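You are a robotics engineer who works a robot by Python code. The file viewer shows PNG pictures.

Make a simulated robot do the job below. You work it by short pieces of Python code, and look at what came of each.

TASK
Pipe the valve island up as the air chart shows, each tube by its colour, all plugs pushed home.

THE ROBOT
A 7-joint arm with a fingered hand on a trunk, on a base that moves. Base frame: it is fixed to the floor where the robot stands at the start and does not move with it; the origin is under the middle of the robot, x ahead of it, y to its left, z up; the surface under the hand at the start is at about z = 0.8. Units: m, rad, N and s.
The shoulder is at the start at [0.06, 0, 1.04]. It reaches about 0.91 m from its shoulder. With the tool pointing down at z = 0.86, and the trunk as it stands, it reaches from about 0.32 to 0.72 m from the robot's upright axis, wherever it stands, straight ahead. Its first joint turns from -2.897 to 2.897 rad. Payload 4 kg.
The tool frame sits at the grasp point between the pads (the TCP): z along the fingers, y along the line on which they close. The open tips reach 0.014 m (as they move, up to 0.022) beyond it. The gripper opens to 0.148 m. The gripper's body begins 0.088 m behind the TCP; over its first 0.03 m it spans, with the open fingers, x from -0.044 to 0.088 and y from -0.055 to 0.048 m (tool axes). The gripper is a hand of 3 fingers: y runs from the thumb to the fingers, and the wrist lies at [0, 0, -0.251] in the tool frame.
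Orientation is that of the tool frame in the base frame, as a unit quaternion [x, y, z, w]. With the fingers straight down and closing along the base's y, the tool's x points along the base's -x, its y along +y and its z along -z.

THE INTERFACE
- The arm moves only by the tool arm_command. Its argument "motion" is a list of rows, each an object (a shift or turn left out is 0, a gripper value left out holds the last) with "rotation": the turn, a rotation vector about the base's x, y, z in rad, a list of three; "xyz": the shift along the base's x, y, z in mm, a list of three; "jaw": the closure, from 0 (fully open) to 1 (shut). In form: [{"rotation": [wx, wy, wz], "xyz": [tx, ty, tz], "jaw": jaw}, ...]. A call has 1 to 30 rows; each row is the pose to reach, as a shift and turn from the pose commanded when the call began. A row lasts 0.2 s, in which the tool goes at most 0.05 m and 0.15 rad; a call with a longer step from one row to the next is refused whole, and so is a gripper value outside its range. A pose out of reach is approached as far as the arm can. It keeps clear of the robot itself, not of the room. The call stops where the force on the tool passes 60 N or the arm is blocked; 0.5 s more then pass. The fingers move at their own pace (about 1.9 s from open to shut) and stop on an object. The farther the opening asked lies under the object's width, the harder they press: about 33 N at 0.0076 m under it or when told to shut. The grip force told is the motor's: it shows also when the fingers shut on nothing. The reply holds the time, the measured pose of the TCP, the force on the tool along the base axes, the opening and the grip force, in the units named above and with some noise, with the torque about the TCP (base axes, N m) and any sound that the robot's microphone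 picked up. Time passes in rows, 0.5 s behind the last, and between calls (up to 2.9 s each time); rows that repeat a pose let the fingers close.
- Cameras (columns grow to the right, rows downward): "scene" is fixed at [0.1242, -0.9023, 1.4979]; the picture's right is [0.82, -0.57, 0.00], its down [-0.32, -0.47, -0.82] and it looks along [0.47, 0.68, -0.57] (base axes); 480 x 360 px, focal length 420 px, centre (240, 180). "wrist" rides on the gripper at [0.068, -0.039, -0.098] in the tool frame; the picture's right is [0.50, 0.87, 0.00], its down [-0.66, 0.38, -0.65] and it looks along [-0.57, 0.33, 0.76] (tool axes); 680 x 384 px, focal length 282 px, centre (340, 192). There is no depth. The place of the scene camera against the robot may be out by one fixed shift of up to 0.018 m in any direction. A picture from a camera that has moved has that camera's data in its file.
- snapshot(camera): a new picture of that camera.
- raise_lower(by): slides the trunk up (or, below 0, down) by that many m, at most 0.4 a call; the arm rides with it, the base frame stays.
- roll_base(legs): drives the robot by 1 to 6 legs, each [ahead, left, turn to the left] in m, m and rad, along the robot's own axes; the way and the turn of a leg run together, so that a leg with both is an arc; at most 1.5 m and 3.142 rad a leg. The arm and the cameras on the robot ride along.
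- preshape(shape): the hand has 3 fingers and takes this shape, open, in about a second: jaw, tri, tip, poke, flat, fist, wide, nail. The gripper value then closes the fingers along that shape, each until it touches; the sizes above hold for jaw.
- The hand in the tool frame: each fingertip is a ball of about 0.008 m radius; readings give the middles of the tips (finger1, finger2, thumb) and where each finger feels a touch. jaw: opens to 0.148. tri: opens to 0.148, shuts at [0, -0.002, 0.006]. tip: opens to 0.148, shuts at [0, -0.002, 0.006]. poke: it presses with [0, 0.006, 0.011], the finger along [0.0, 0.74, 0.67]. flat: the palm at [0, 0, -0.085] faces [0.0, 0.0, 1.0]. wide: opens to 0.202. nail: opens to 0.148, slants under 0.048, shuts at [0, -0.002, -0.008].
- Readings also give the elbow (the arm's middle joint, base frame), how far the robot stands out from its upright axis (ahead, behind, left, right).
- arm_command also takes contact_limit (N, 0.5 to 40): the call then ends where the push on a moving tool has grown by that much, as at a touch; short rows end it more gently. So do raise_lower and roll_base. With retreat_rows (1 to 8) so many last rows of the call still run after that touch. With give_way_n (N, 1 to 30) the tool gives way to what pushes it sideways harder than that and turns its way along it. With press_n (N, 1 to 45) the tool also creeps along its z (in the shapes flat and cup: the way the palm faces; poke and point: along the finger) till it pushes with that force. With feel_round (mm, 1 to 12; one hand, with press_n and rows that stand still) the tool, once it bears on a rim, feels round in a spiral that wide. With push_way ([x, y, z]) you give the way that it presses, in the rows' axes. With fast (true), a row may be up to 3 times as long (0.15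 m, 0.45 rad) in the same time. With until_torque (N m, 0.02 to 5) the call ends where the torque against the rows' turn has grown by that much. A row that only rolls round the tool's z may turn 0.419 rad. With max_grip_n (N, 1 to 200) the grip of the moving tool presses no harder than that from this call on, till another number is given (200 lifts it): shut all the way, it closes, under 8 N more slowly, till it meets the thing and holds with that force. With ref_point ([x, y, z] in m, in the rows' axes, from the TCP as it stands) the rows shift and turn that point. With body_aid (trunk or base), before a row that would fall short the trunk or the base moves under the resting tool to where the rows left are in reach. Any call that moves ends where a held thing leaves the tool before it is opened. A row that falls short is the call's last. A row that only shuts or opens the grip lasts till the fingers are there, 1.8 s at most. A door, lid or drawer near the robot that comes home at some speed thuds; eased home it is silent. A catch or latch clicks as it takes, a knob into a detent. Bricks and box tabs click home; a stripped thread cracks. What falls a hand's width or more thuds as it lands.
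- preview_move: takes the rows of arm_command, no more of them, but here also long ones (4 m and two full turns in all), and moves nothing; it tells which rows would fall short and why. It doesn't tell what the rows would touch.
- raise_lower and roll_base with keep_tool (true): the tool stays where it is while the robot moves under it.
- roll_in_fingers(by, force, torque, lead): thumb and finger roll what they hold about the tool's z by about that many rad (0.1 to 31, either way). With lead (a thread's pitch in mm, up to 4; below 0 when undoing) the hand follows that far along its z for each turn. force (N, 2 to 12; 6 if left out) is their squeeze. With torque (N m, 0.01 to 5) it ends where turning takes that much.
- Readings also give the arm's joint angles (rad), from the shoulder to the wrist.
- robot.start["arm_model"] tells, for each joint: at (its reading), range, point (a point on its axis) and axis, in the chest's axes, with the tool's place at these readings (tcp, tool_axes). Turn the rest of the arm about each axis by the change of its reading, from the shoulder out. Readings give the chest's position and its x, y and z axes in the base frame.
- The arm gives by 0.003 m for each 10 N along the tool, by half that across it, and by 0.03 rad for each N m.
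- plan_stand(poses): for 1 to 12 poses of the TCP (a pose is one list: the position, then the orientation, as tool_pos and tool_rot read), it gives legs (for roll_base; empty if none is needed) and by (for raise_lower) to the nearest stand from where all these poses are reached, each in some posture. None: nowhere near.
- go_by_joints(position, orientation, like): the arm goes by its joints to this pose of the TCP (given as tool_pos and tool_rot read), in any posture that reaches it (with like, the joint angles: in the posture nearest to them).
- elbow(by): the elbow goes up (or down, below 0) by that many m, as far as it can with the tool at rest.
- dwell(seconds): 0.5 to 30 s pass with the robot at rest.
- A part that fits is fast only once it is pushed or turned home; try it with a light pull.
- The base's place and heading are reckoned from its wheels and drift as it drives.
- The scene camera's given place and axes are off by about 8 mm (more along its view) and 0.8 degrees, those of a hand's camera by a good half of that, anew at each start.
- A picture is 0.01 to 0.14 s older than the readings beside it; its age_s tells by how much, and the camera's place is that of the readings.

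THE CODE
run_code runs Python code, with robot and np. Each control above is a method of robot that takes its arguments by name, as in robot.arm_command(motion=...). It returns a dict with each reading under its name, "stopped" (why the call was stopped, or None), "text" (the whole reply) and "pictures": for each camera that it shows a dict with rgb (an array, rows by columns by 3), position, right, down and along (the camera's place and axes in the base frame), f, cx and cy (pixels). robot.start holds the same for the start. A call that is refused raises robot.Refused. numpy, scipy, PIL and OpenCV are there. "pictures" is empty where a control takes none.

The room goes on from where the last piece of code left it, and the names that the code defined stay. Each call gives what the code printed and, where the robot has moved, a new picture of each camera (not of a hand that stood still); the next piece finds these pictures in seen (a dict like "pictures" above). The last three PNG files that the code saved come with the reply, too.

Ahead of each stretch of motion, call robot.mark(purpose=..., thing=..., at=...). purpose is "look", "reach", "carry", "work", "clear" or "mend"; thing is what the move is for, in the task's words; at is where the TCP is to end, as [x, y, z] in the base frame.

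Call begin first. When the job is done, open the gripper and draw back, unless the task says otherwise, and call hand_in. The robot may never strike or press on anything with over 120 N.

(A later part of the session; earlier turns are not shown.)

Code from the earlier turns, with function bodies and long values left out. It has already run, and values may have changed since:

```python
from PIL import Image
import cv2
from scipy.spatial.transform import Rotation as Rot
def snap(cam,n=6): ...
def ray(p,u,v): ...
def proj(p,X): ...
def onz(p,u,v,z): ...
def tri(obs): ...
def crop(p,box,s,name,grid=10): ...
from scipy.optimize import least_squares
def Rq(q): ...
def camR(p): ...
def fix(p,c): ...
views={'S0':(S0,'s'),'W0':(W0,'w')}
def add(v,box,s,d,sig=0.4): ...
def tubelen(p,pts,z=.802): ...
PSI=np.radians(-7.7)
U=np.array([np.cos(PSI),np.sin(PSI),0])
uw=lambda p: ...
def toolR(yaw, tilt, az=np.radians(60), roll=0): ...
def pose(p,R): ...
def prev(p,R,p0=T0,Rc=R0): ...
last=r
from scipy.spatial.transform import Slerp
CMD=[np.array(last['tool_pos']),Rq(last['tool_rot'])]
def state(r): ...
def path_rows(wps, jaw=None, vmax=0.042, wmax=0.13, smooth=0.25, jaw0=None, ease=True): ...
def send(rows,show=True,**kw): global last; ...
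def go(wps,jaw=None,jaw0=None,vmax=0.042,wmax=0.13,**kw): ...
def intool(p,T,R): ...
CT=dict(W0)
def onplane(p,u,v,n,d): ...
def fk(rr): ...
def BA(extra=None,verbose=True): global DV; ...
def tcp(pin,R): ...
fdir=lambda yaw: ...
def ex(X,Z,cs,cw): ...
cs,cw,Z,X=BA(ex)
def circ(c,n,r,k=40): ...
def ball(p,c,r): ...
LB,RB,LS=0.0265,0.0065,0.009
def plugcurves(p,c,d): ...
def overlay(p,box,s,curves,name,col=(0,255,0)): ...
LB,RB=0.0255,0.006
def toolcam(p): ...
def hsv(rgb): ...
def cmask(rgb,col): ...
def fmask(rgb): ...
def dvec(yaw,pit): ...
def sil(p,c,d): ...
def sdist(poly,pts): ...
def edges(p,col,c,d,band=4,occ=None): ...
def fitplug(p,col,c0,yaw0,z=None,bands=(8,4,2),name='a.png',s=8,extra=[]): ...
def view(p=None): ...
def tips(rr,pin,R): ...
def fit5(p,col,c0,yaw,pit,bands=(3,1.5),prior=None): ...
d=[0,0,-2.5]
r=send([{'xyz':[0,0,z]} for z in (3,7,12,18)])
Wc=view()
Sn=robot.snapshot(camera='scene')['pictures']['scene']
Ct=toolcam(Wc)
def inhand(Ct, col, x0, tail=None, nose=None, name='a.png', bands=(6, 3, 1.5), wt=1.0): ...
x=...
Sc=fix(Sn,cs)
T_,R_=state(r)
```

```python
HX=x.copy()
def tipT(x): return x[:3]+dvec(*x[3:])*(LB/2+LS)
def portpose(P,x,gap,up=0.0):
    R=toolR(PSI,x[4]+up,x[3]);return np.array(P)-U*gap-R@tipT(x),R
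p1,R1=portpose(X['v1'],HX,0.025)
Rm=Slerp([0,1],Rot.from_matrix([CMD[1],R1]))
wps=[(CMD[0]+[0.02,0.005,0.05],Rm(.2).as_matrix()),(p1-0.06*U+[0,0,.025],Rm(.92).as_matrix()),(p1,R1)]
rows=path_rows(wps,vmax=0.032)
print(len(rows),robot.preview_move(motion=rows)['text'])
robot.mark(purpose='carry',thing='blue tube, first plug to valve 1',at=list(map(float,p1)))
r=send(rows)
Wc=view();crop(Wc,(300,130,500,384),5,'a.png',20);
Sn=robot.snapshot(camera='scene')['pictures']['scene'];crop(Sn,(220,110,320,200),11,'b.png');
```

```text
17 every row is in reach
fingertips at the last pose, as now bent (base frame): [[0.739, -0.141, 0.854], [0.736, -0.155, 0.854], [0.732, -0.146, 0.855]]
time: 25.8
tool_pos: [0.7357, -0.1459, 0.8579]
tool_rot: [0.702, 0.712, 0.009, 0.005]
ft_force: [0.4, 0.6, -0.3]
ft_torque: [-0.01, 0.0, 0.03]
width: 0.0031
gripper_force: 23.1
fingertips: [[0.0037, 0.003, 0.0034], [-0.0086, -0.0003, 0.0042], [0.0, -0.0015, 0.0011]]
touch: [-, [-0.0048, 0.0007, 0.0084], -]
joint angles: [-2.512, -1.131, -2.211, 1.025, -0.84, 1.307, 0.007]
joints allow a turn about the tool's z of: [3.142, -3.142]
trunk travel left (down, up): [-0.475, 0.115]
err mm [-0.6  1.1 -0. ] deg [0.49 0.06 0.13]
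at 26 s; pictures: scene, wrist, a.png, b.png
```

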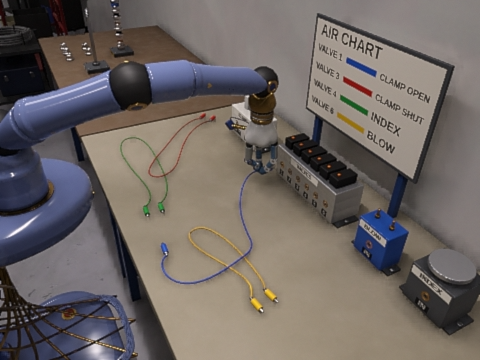

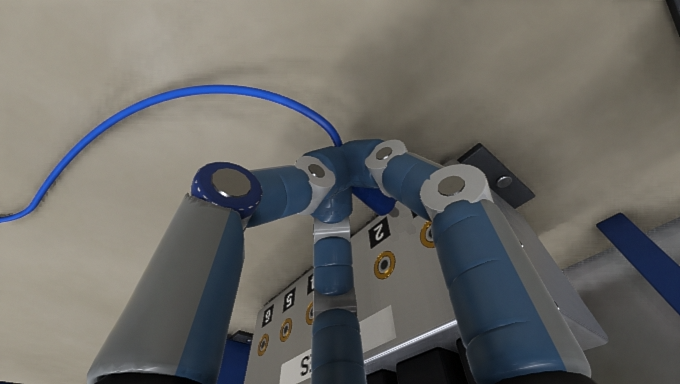

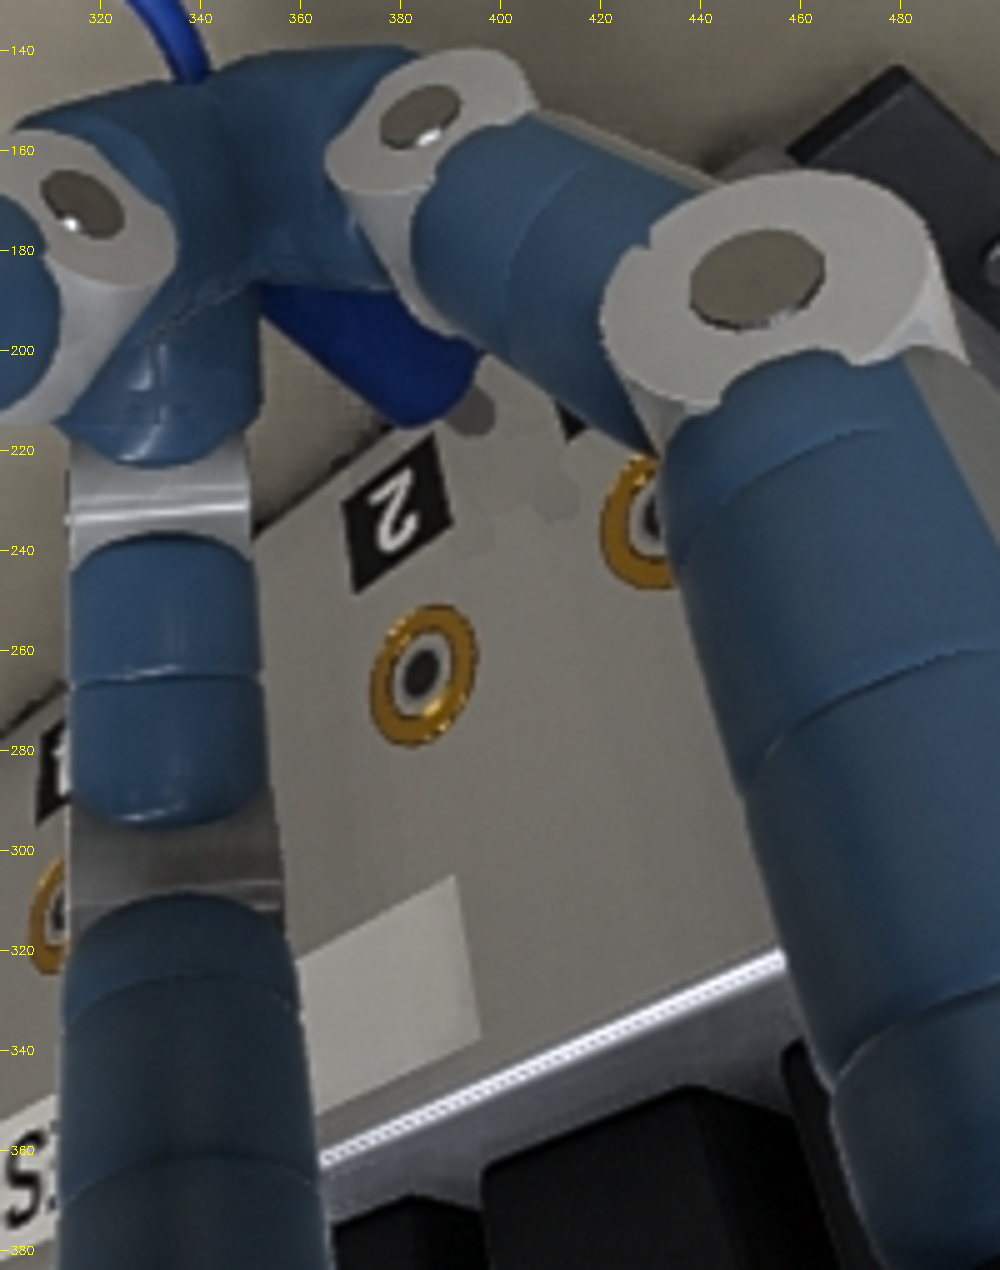

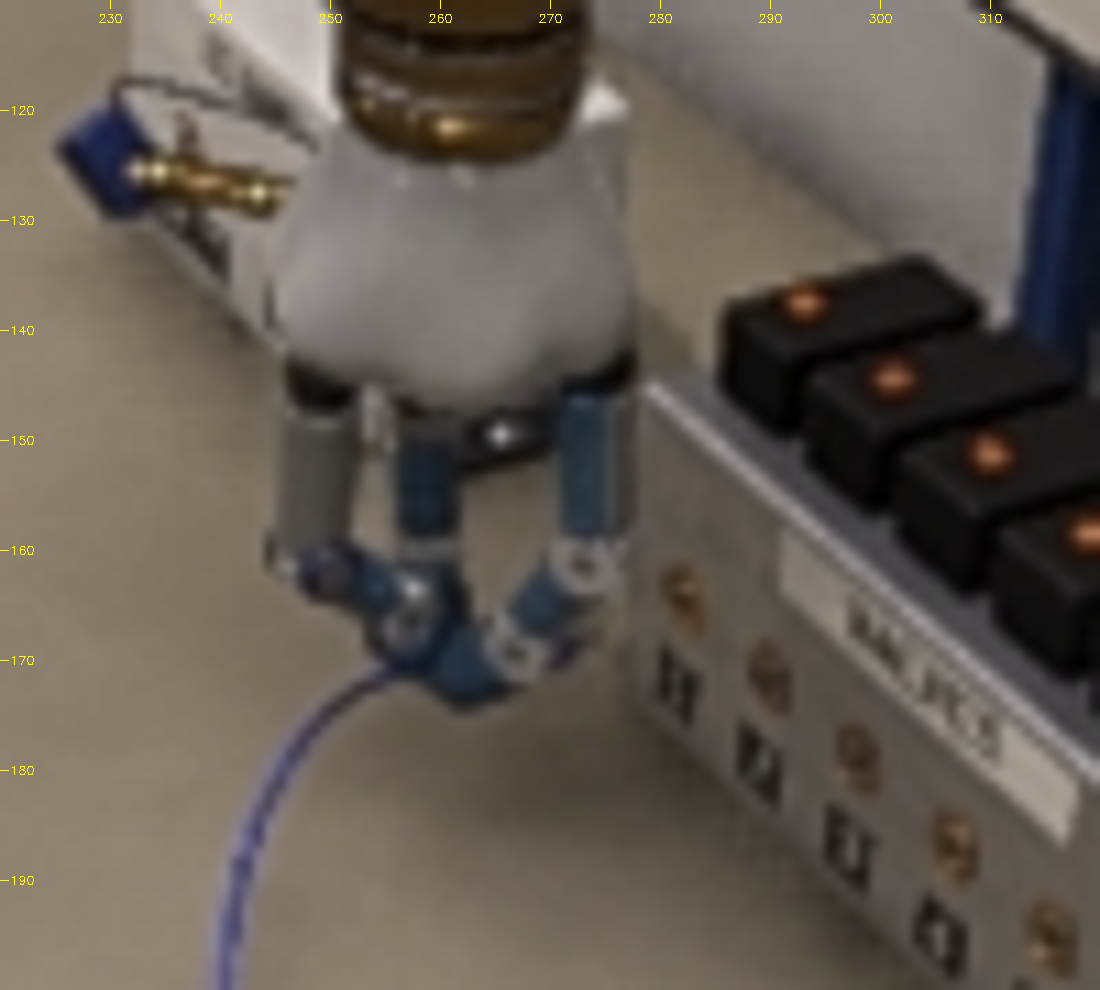

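```python
W7=Wc;r7=r;S7=Sn
W7raw=robot.snapshot(camera='wrist')['pictures']['wrist']
print(fix(W7raw,cw)['position']-W7['position'])
crop(W7,(240,170,450,370),7,'a.png',20);
crop(W7,(350,170,450,290),12,'b.png',10);
crop(W7,(440,130,620,360),6,'c.png',20);
```

```text
[-0.0035  0.0003 -0.001 ]
at 26 s; pictures: a.png, b.png, c.png
```

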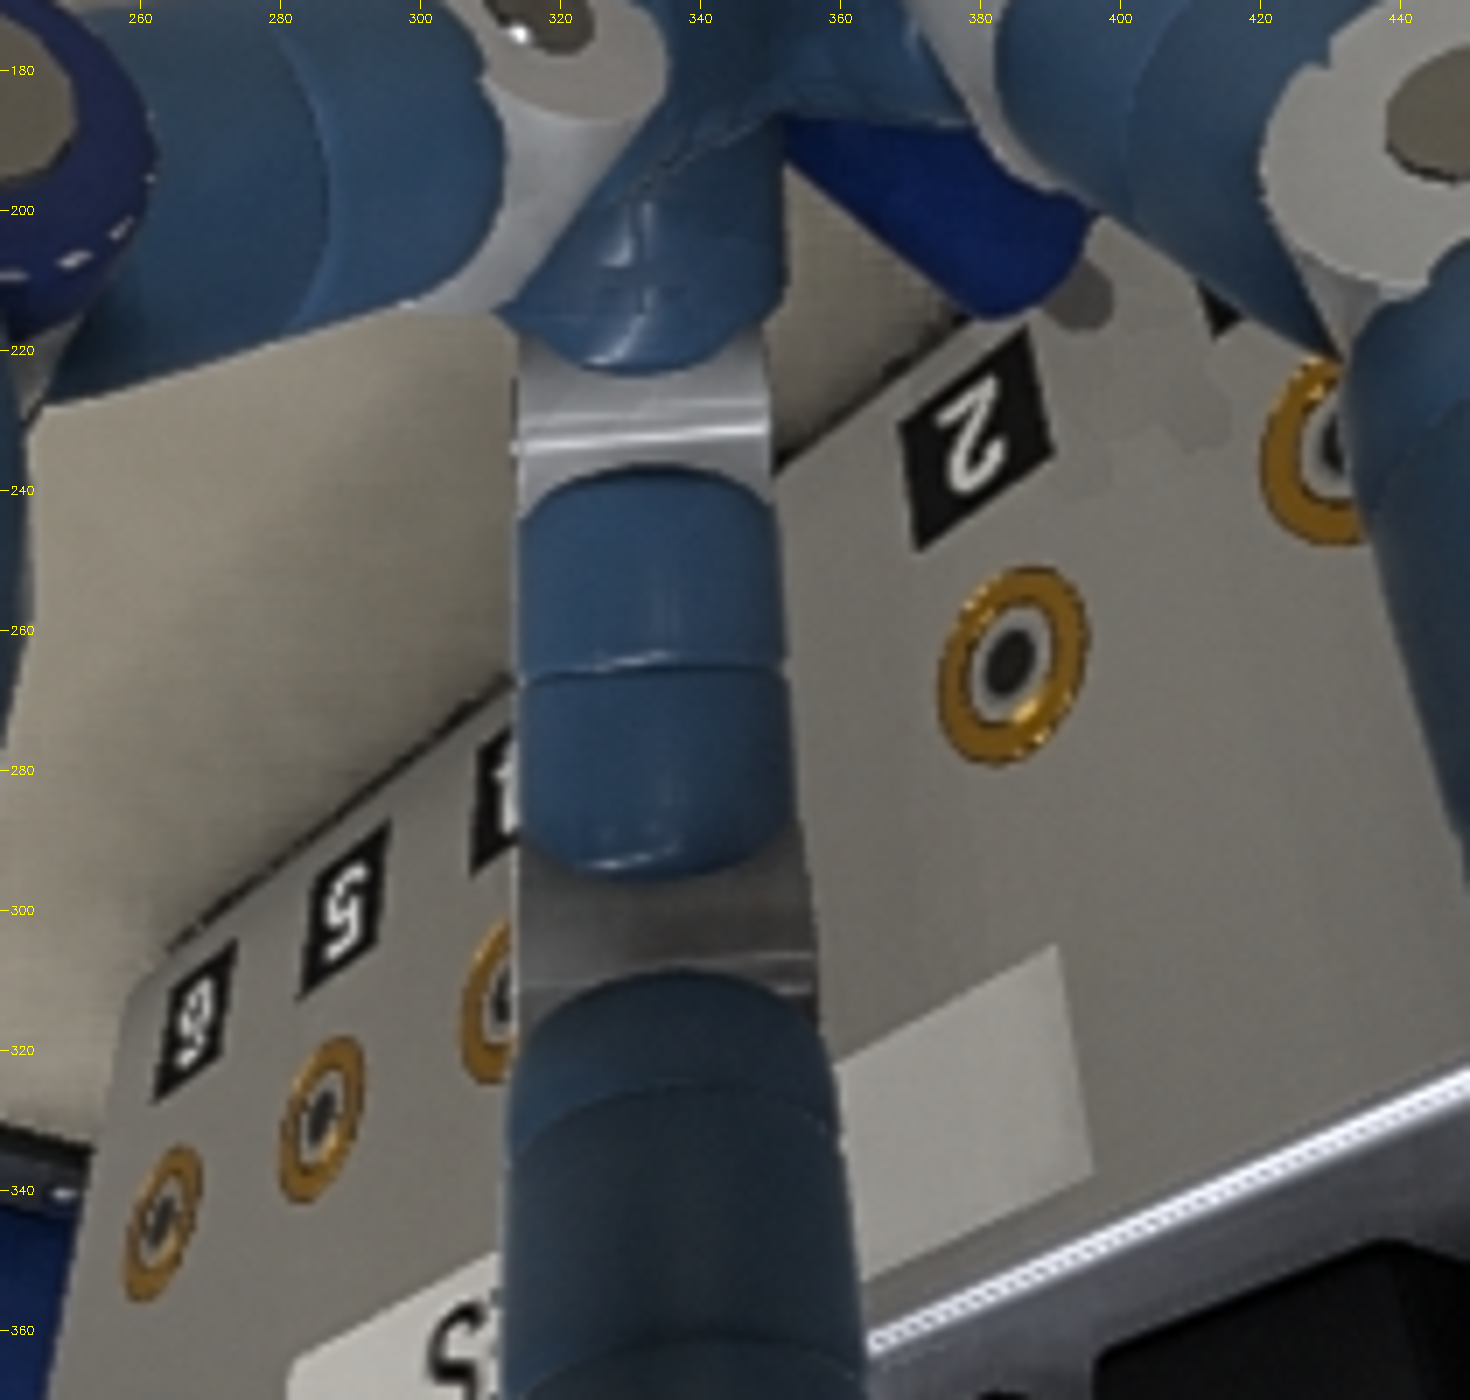

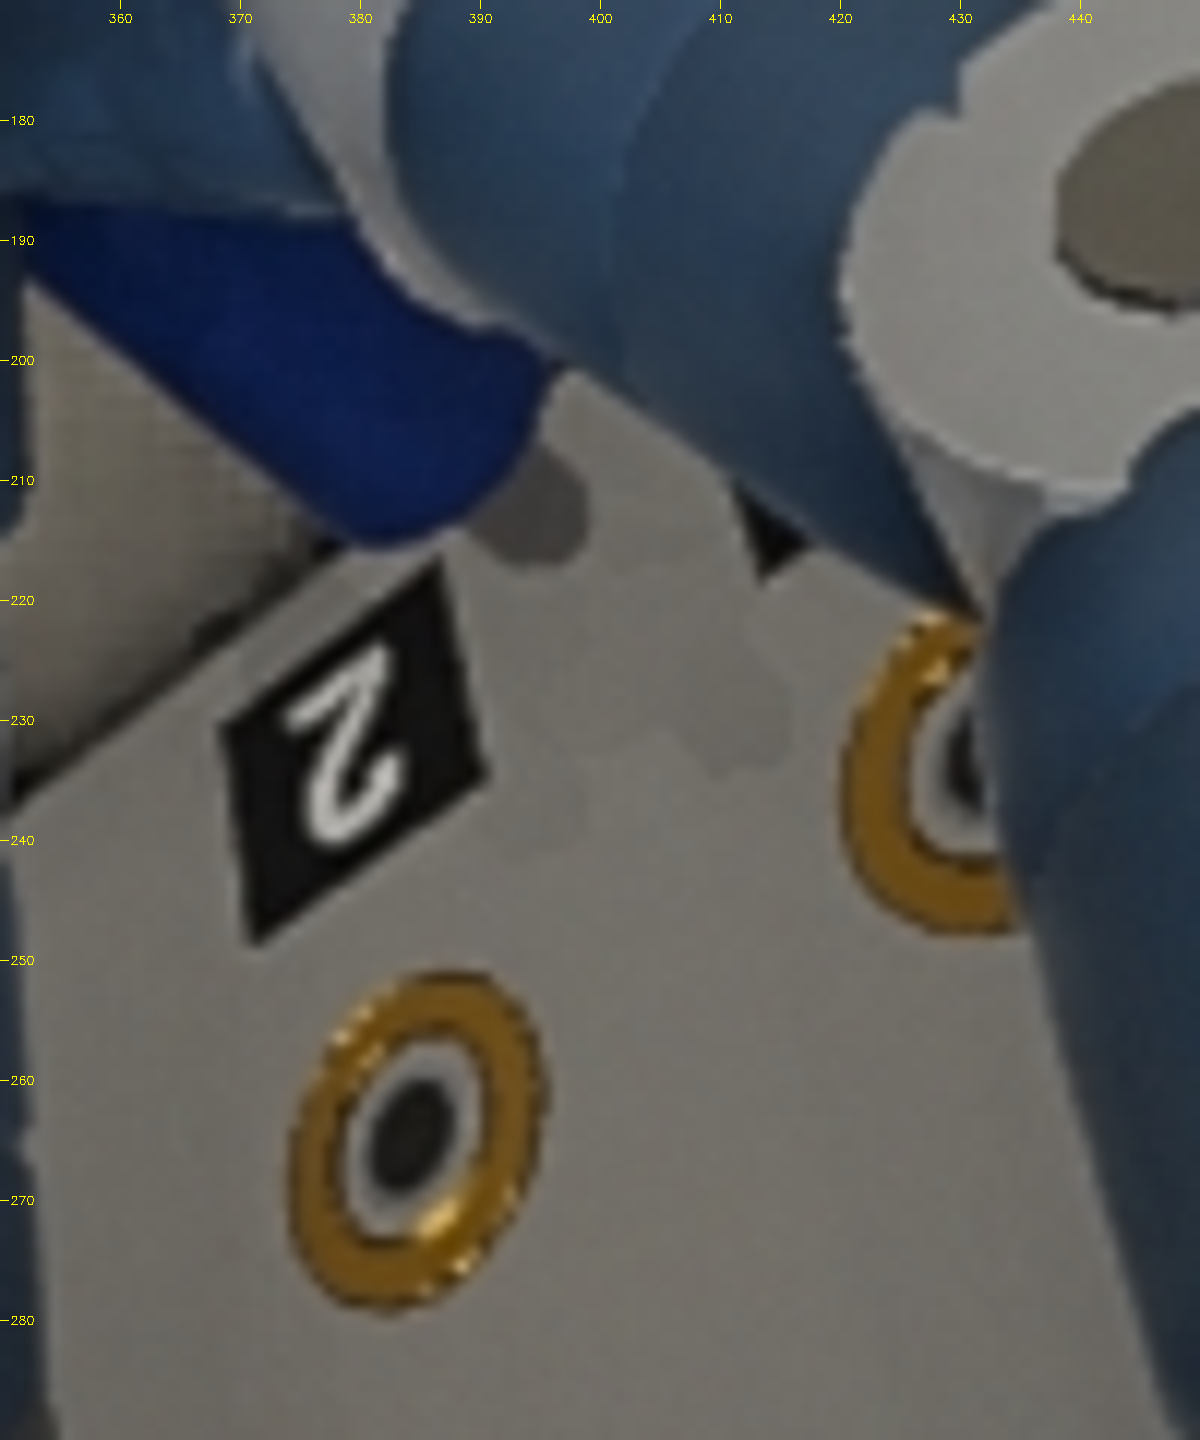

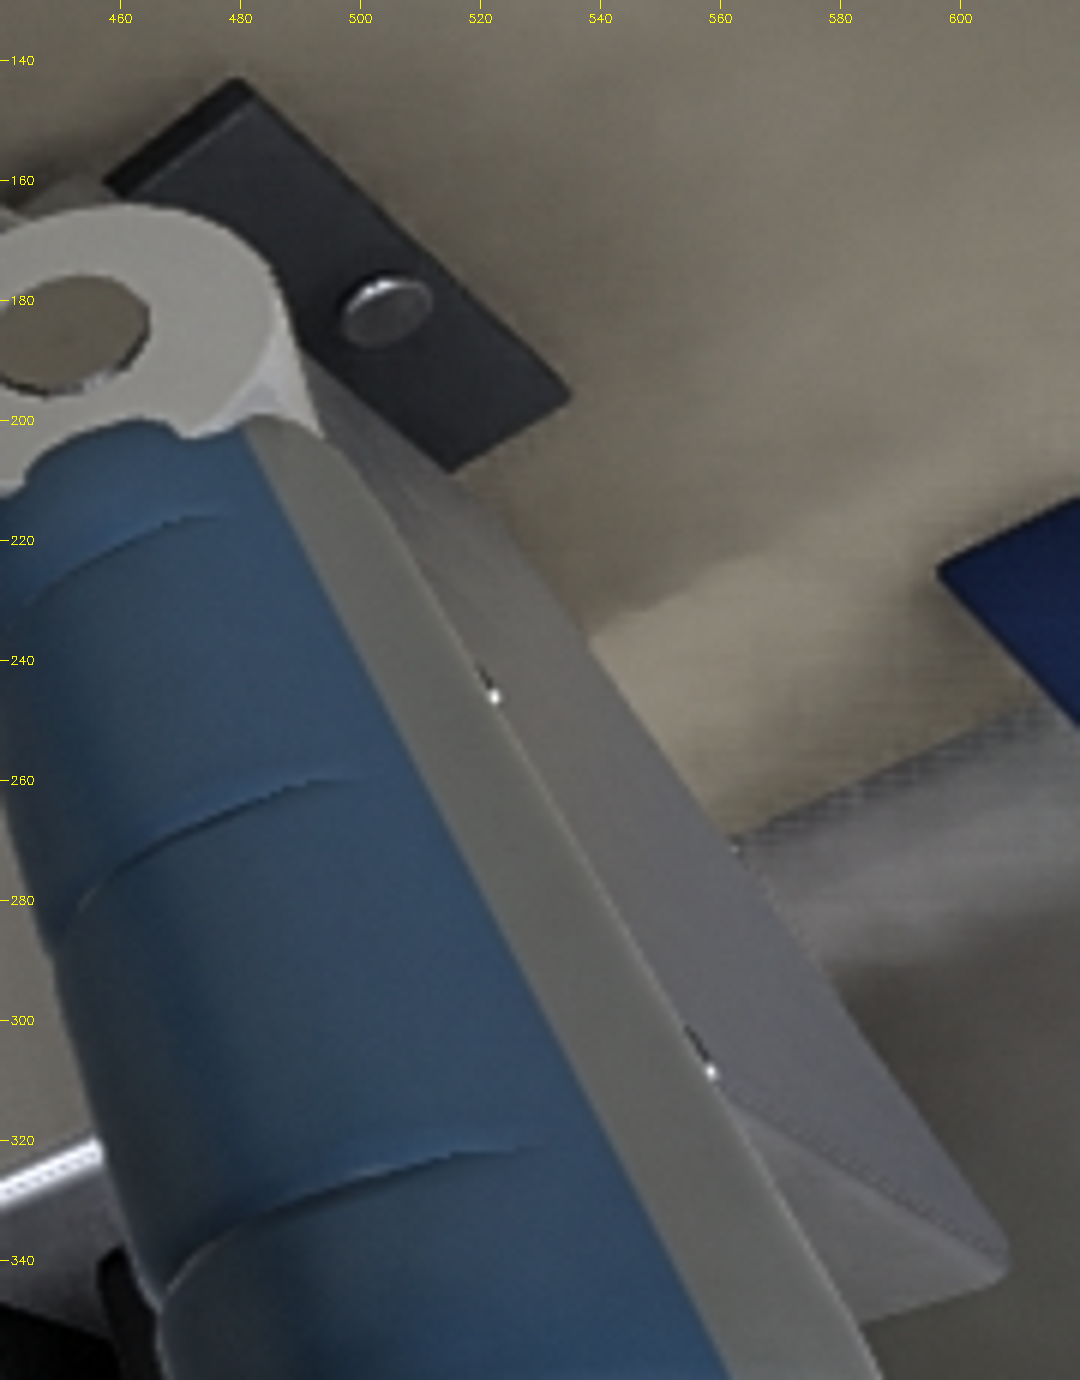

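```python
def rawview(p,w=0.7):
    q=dict(p);Rr=Rq(last['tool_rot']);q['position']=w*(CMD[0]+Rr@CT['position'])+(1-w)*p['position'];return q
views['W7']=(rawview(W7raw),'w')
add('W7',(240,170),7,{'v2':(1011,665),'v5':(321,1119),'v6':(162,1223),'vlab1':(1058,944)},0.25)
add('W7',(0,0),1,{'v1':(432.3,232.8)},0.5)
cs,cw,Z,X=BA(ex);Cc=fix(CT,cw)
for k in ('v1','v2','v6','cR','cL'): print(k,X[k],uw(X[k]))
Wb=fix(views['W7'][0],cw+DV['W7']);Rt=camR(Wb)@camR(Cc).T;Tt=Wb['position']-Rt@Cc['position'];print('tool by BA',Tt,CMD[0],r['tool_pos'])
Ct=toolcam(W7)
def cmask(rgb,col):
    H=hsv(rgb);h,s,v=H[...,0],H[...,1],H[...,2]
    if col=='blue': return (h>=109)&(h<=125)&(s>110)&(v>30)
    if col=='red': return ((h<=8)|(h>=172))&(s>120)&(v>30)
    if col=='green': return (h>=50)&(h<=80)&(s>110)&(v>25)
    if col=='yellow': return (h>=18)&(h<=32)&(s>140)&(v>50)
for wt in (1,0.01):
  x=inhand(Ct,'blue',HX,tail=np.array([-.002,.0014,.0091]),nose=np.array([394.5,212.6]),bands=(12,6,3,1.5),wt=wt,name='a.png' if wt==1 else 'c.png')
  print('tip - v1 (u,w,z) mm',uw(Tt+Rt@tipT(x)-X['v1'])*1000,'dir',uw(Rt@dvec(*x[3:])))
  if wt==1: HX=x
Sc=fix(S7,cs)
overlay(Sc,(250,150,295,185),28,plugcurves(Sc,Tt+Rt@HX[:3],Rt@dvec(*HX[3:]))+[ball(Sc,Tt+Rt@np.array(f),.008) for f in r['fingertips']]+[circ(X['v1'],U,.0085)],'b.png')
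```

```text
cost 30.3 
cs [-0.0067 -0.     -0.0009 -0.0059  0.0217 -0.0108] [0.0034 0.0024 0.003  0.0022 0.0034 0.0029] 
cw [-0.0016  0.0027  0.0013 -0.0065  0.006  -0.0003] [0.0004 0.0009 0.0015 0.0019 0.0019 0.003 ] 
 {'plug': np.float64(0.8077), 'port': np.float64(0.8508), 'led': np.float64(0.9312), 'vt': np.float64(0.8995), 'ct': np.float64(0.8996)} [0.0012 0.0012 0.0014 0.0014 0.0013]
W0 [-0.0008 -0.0007  0.0001  0.0007  0.0009 -0.0009]
W1 [-0.0001  0.0001  0.0002 -0.0004 -0.0011 -0.0005]
W2 [-0.0002  0.0005 -0.0004 -0.0017 -0.0002  0.0009]
W3 [-0.0002  0.      0.0002  0.0002  0.0011 -0.0003]
W7 [-0.0001 -0.0006 -0.      0.0014 -0.0004  0.0004]
big []
v1 [ 0.8055 -0.1608  0.8509] [ 0.8197 -0.0514  0.8509]
v2 [ 0.8004 -0.2003  0.8508] [ 0.82   -0.0912  0.8508]
v6 [ 0.779  -0.3589  0.8508] [ 0.82   -0.2513  0.8508]
cR [0.8325 0.0373 0.8508] [0.82   0.1485 0.8508]
cL [0.8438 0.1171 0.8508] [0.8205 0.2291 0.8508]
tool by BA [ 0.735  -0.1462  0.8571] [ 0.7363 -0.147   0.8579] [0.7357, -0.1459, 0.8579]
centre mm [-27.8  39.8  32.7] az,el [102.3  -7.4] tip [-32.4  60.9  29.9] rear [-25.1  27.4  34.4] n 123 rms 0.53
tip - v1 (u,w,z) mm [ -6.174  -17.79   -22.6882] dir [ 0.9868 -0.0674  0.1476]
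centre mm [-28.7  40.6  33.9] az,el [100.  -11.6] tip [-32.4  61.6  29.5] rear [-26.5  28.3  36.5] n 122 rms 0.52
tip - v1 (u,w,z) mm [ -5.494  -17.7077 -22.2784] dir [ 0.975  -0.0274  0.2205]
at 26 s; pictures: a.png, c.png, b.png
```

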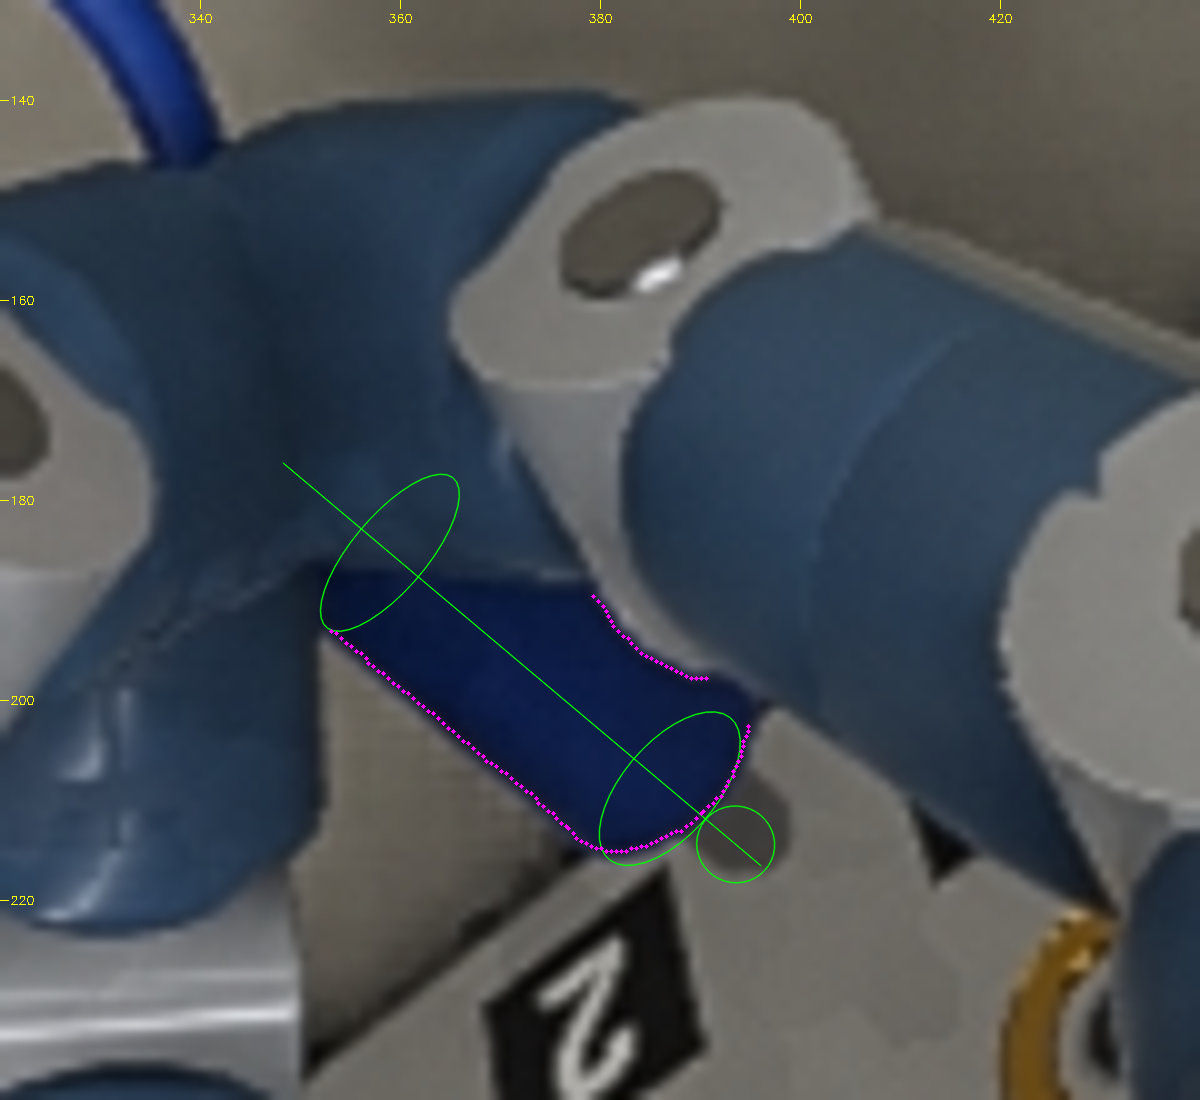

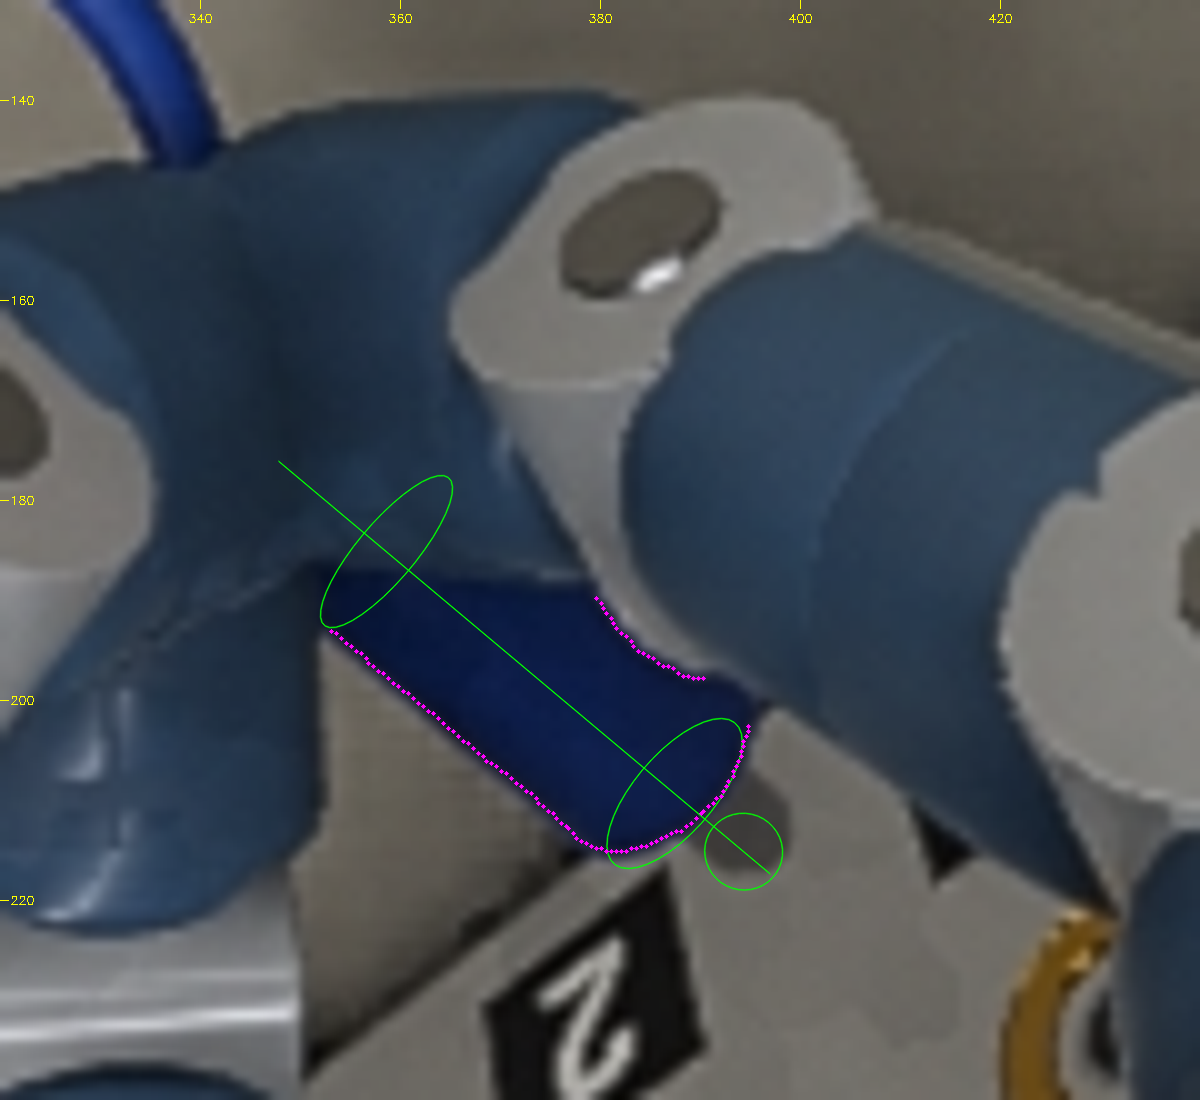

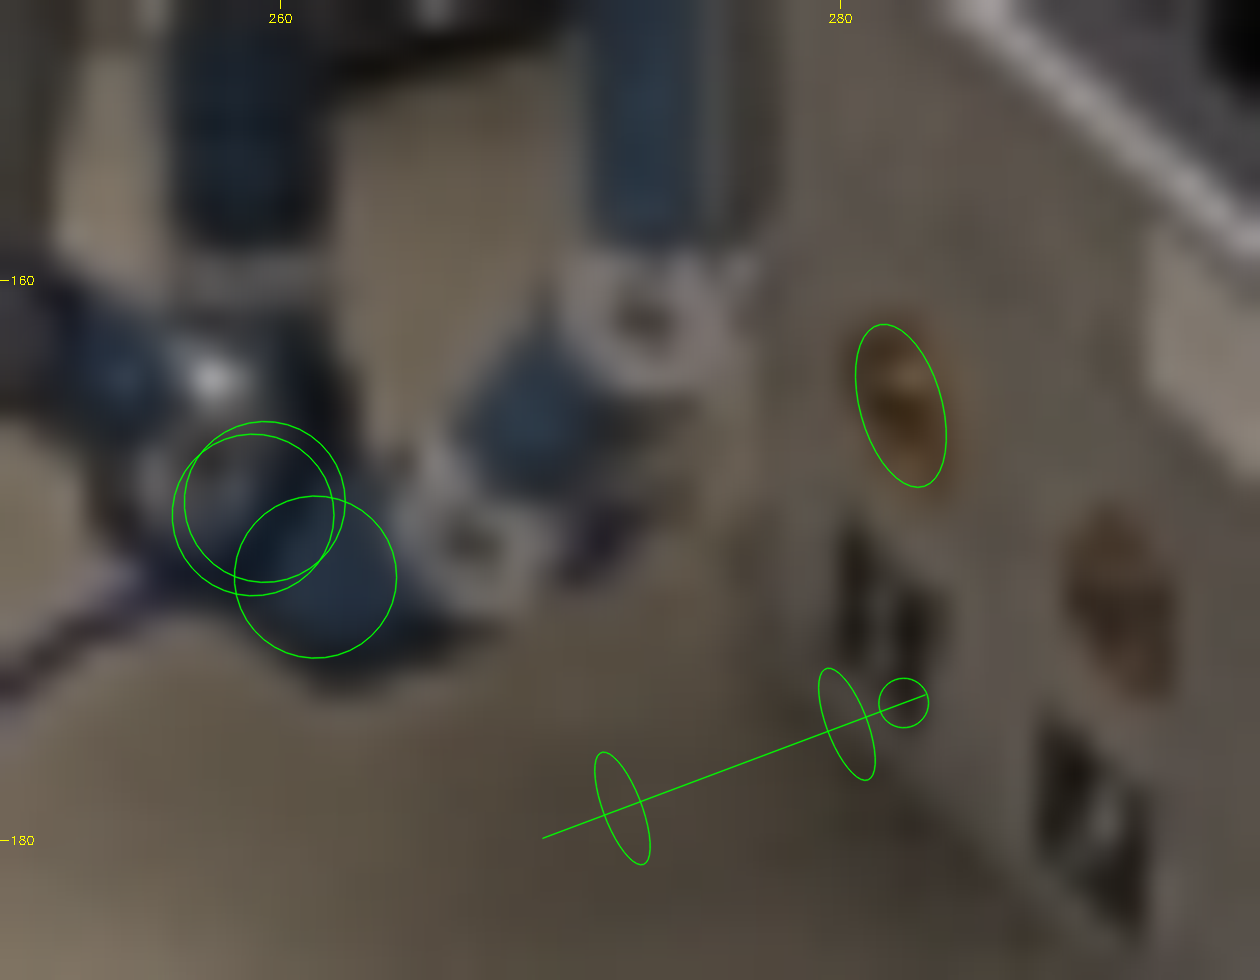

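```python
def inhand(Ct,col,x0,tail,nose=None,name='a.png',bands=(12,6,3,1.5),sig=.0007,keep=None,rays=[],back=None):
    x=np.array(x0,float)
    for b in bands:
        pts=edges(Ct,col,x[:3],dvec(*x[3:]),b)
        a0,a1=proj(Ct,x[:3]),proj(Ct,x[:3]+dvec(*x[3:])*.01);e=(a1-a0)/np.linalg.norm(a1-a0);n=np.array([-e[1],e[0]])
        pts=pts[(pts-a0)@n>(-1 if keep is None else keep)]
        def f(x):
            d=dvec(*x[3:]);s=sdist(sil(Ct,x[:3],d),pts);s=np.sign(s)*np.sqrt(np.log1p((s/(b/3))**2))*(b/3)
            e=x[:3]-tail;along=e@d;e=e-d*along
            out=[s/0.3/np.sqrt(max(1,len(pts)/12)),e/sig]
            if back: out.append([(along-back)/.002])
            if nose is not None: out.append((proj(Ct,x[:3]+d*(LB/2+LS-.0023))-nose)/0.4)
            for p,s_,px,sg in rays: out.append((proj(p,x[:3]+d*s_)-px)/sg)
            return np.concatenate(out)
        s=least_squares(f,x,x_scale=[1e-3]*3+[.05]*2);x=s.x
    c,d=x[:3],dvec(*x[3:]);box=(320,130,440,240)
    overlay(Ct,box,10,plugcurves(Ct,c,d),name);a=np.array(Image.open(name))
    for q in pts: cv2.circle(a,tuple(((q-box[:2])*10).astype(int)),2,(255,0,255),-1)
    Image.fromarray(a).save(name)
    sd=np.sqrt(np.diag(np.linalg.pinv(s.jac.T@s.jac)))
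    print('centre mm',np.round(c*1000,1),'az,el',np.round(np.degrees(x[3:]),1),'tip',np.round((c+d*(LB/2+LS))*1000,1),'rear',np.round((c-d*LB/2)*1000,1),'n',len(pts),'cost',round(s.cost,1),'sd',np.round(sd[:3]*1000,1),np.round(np.degrees(sd[3:]),1))
    return x
x=inhand(Ct,'blue',[-.0059,.0231,.0095,np.radians(100),.03],tail=np.array([-.002,.0014,.0088]),nose=np.array([394.5,212.6]))
HX=x
print('tip - v1 (u,w,z) mm',uw(Tt+Rt@tipT(x)-X['v1'])*1000,'dir',uw(Rt@dvec(*x[3:])))
overlay(Sc,(250,150,295,185),28,plugcurves(Sc,Tt+Rt@HX[:3],Rt@dvec(*HX[3:]))+[ball(Sc,Tt+Rt@np.array(f),.008) for f in r['fingertips']]+[circ(X['v1'],U,.0085)],'b.png')
```

```text
centre mm [-8.1 22.   7.9] az,el [105.8  -1.9] tip [-14.   42.9   7.1] rear [-4.6  9.7  8.3] n 83 cost 0.9 sd [0.6 0.6 0.7] [0.8 1.3]
tip - v1 (u,w,z) mm [-27.0703  -2.4577  -0.1706] dir [ 0.9906 -0.1263  0.0518]
at 26 s; pictures: a.png, b.png
```

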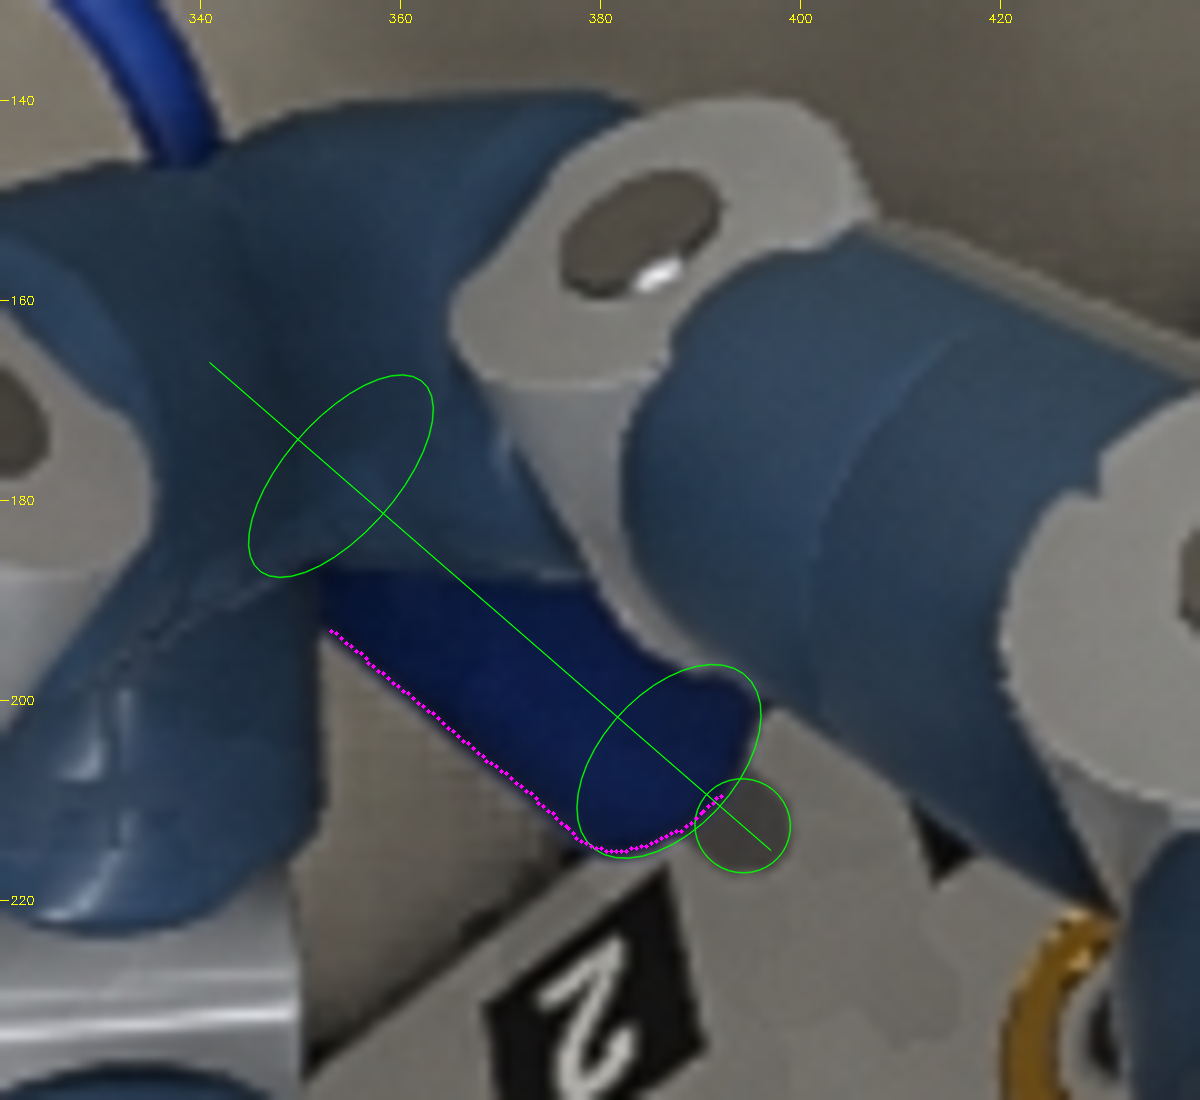

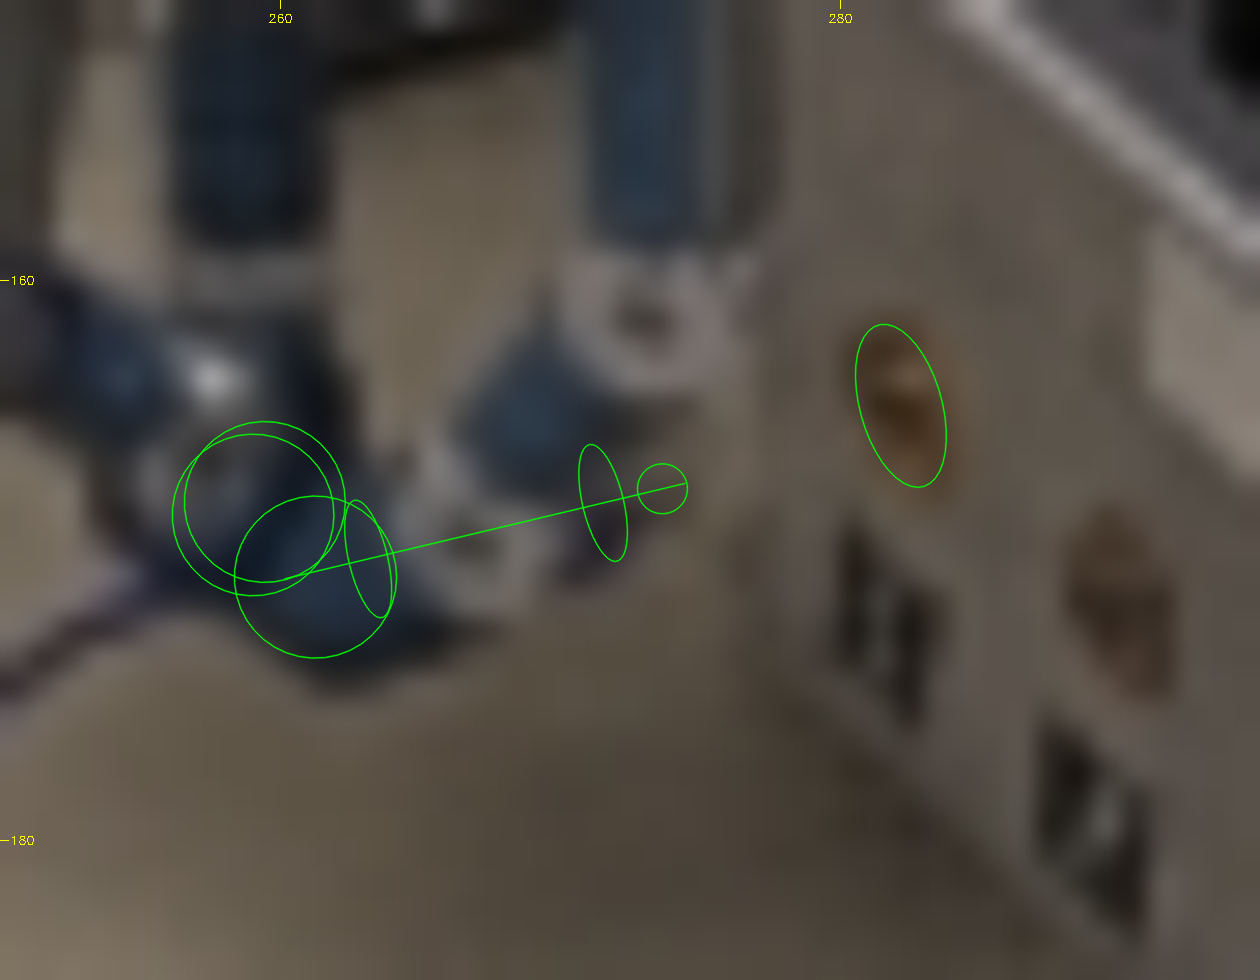

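```python
HX=inhand(Ct,'blue',HX,tail=np.array([-.002,.0014,.0088]),nose=np.array([394.5,212.6]),bands=(3,1.5),rays=[(intool(Sc,Tt,Rt),LB/2+LS-.0023,np.array([273.7,168.1]),0.35)])
print(uw(Tt+Rt@tipT(HX)-X['v1'])*1000)
OFF=CMD[0]-Tt
R1=toolR(PSI,np.radians(1.5),HX[3]-np.radians(1));p1=X['v1']-U*0.003-R1@tipT(HX)+OFF
robot.mark(purpose='carry',thing='blue tube, first plug to valve 1',at=list(map(float,p1)))
r=go([(p1,R1)],vmax=0.008,contact_limit=3)
W8raw=robot.snapshot(camera='wrist')['pictures']['wrist'];Wc=view(W8raw);crop(Wc,(330,160,450,280),10,'b.png',10);
```

```text
centre mm [-8.5 22.4  8.3] az,el [106.2  -1.1] tip [-14.5  43.3   7.9] rear [-4.9 10.2  8.6] n 83 cost 2.0 sd [0.4 0.4 0.5] [0.6 1. ]
[-26.5869  -2.9242  -0.9384]
time: 27.2
tool_pos: [0.7575, -0.1509, 0.8596]
tool_rot: [0.659, 0.752, 0.012, 0.009]
ft_force: [-0.1, -0.5, 0.5]
ft_torque: [0.01, 0.01, 0.02]
width: 0.0025
gripper_force: 23.3
fingertips: [[0.0037, 0.003, 0.0034], [-0.0086, -0.0003, 0.0042], [0.0, -0.0015, 0.0011]]
touch: [-, [-0.0048, 0.0004, 0.0083], -]
joint angles: [-2.581, -1.197, -2.201, 0.848, -0.866, 1.37, -0.162]
joints allow a turn about the tool's z of: [3.142, -2.793]
trunk travel left (down, up): [-0.475, 0.115]
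err mm [-1.2  1.4  1.1] deg [ 0.55 -0.2   0.09]
at 27 s; pictures: scene, wrist, a.png, b.png
```

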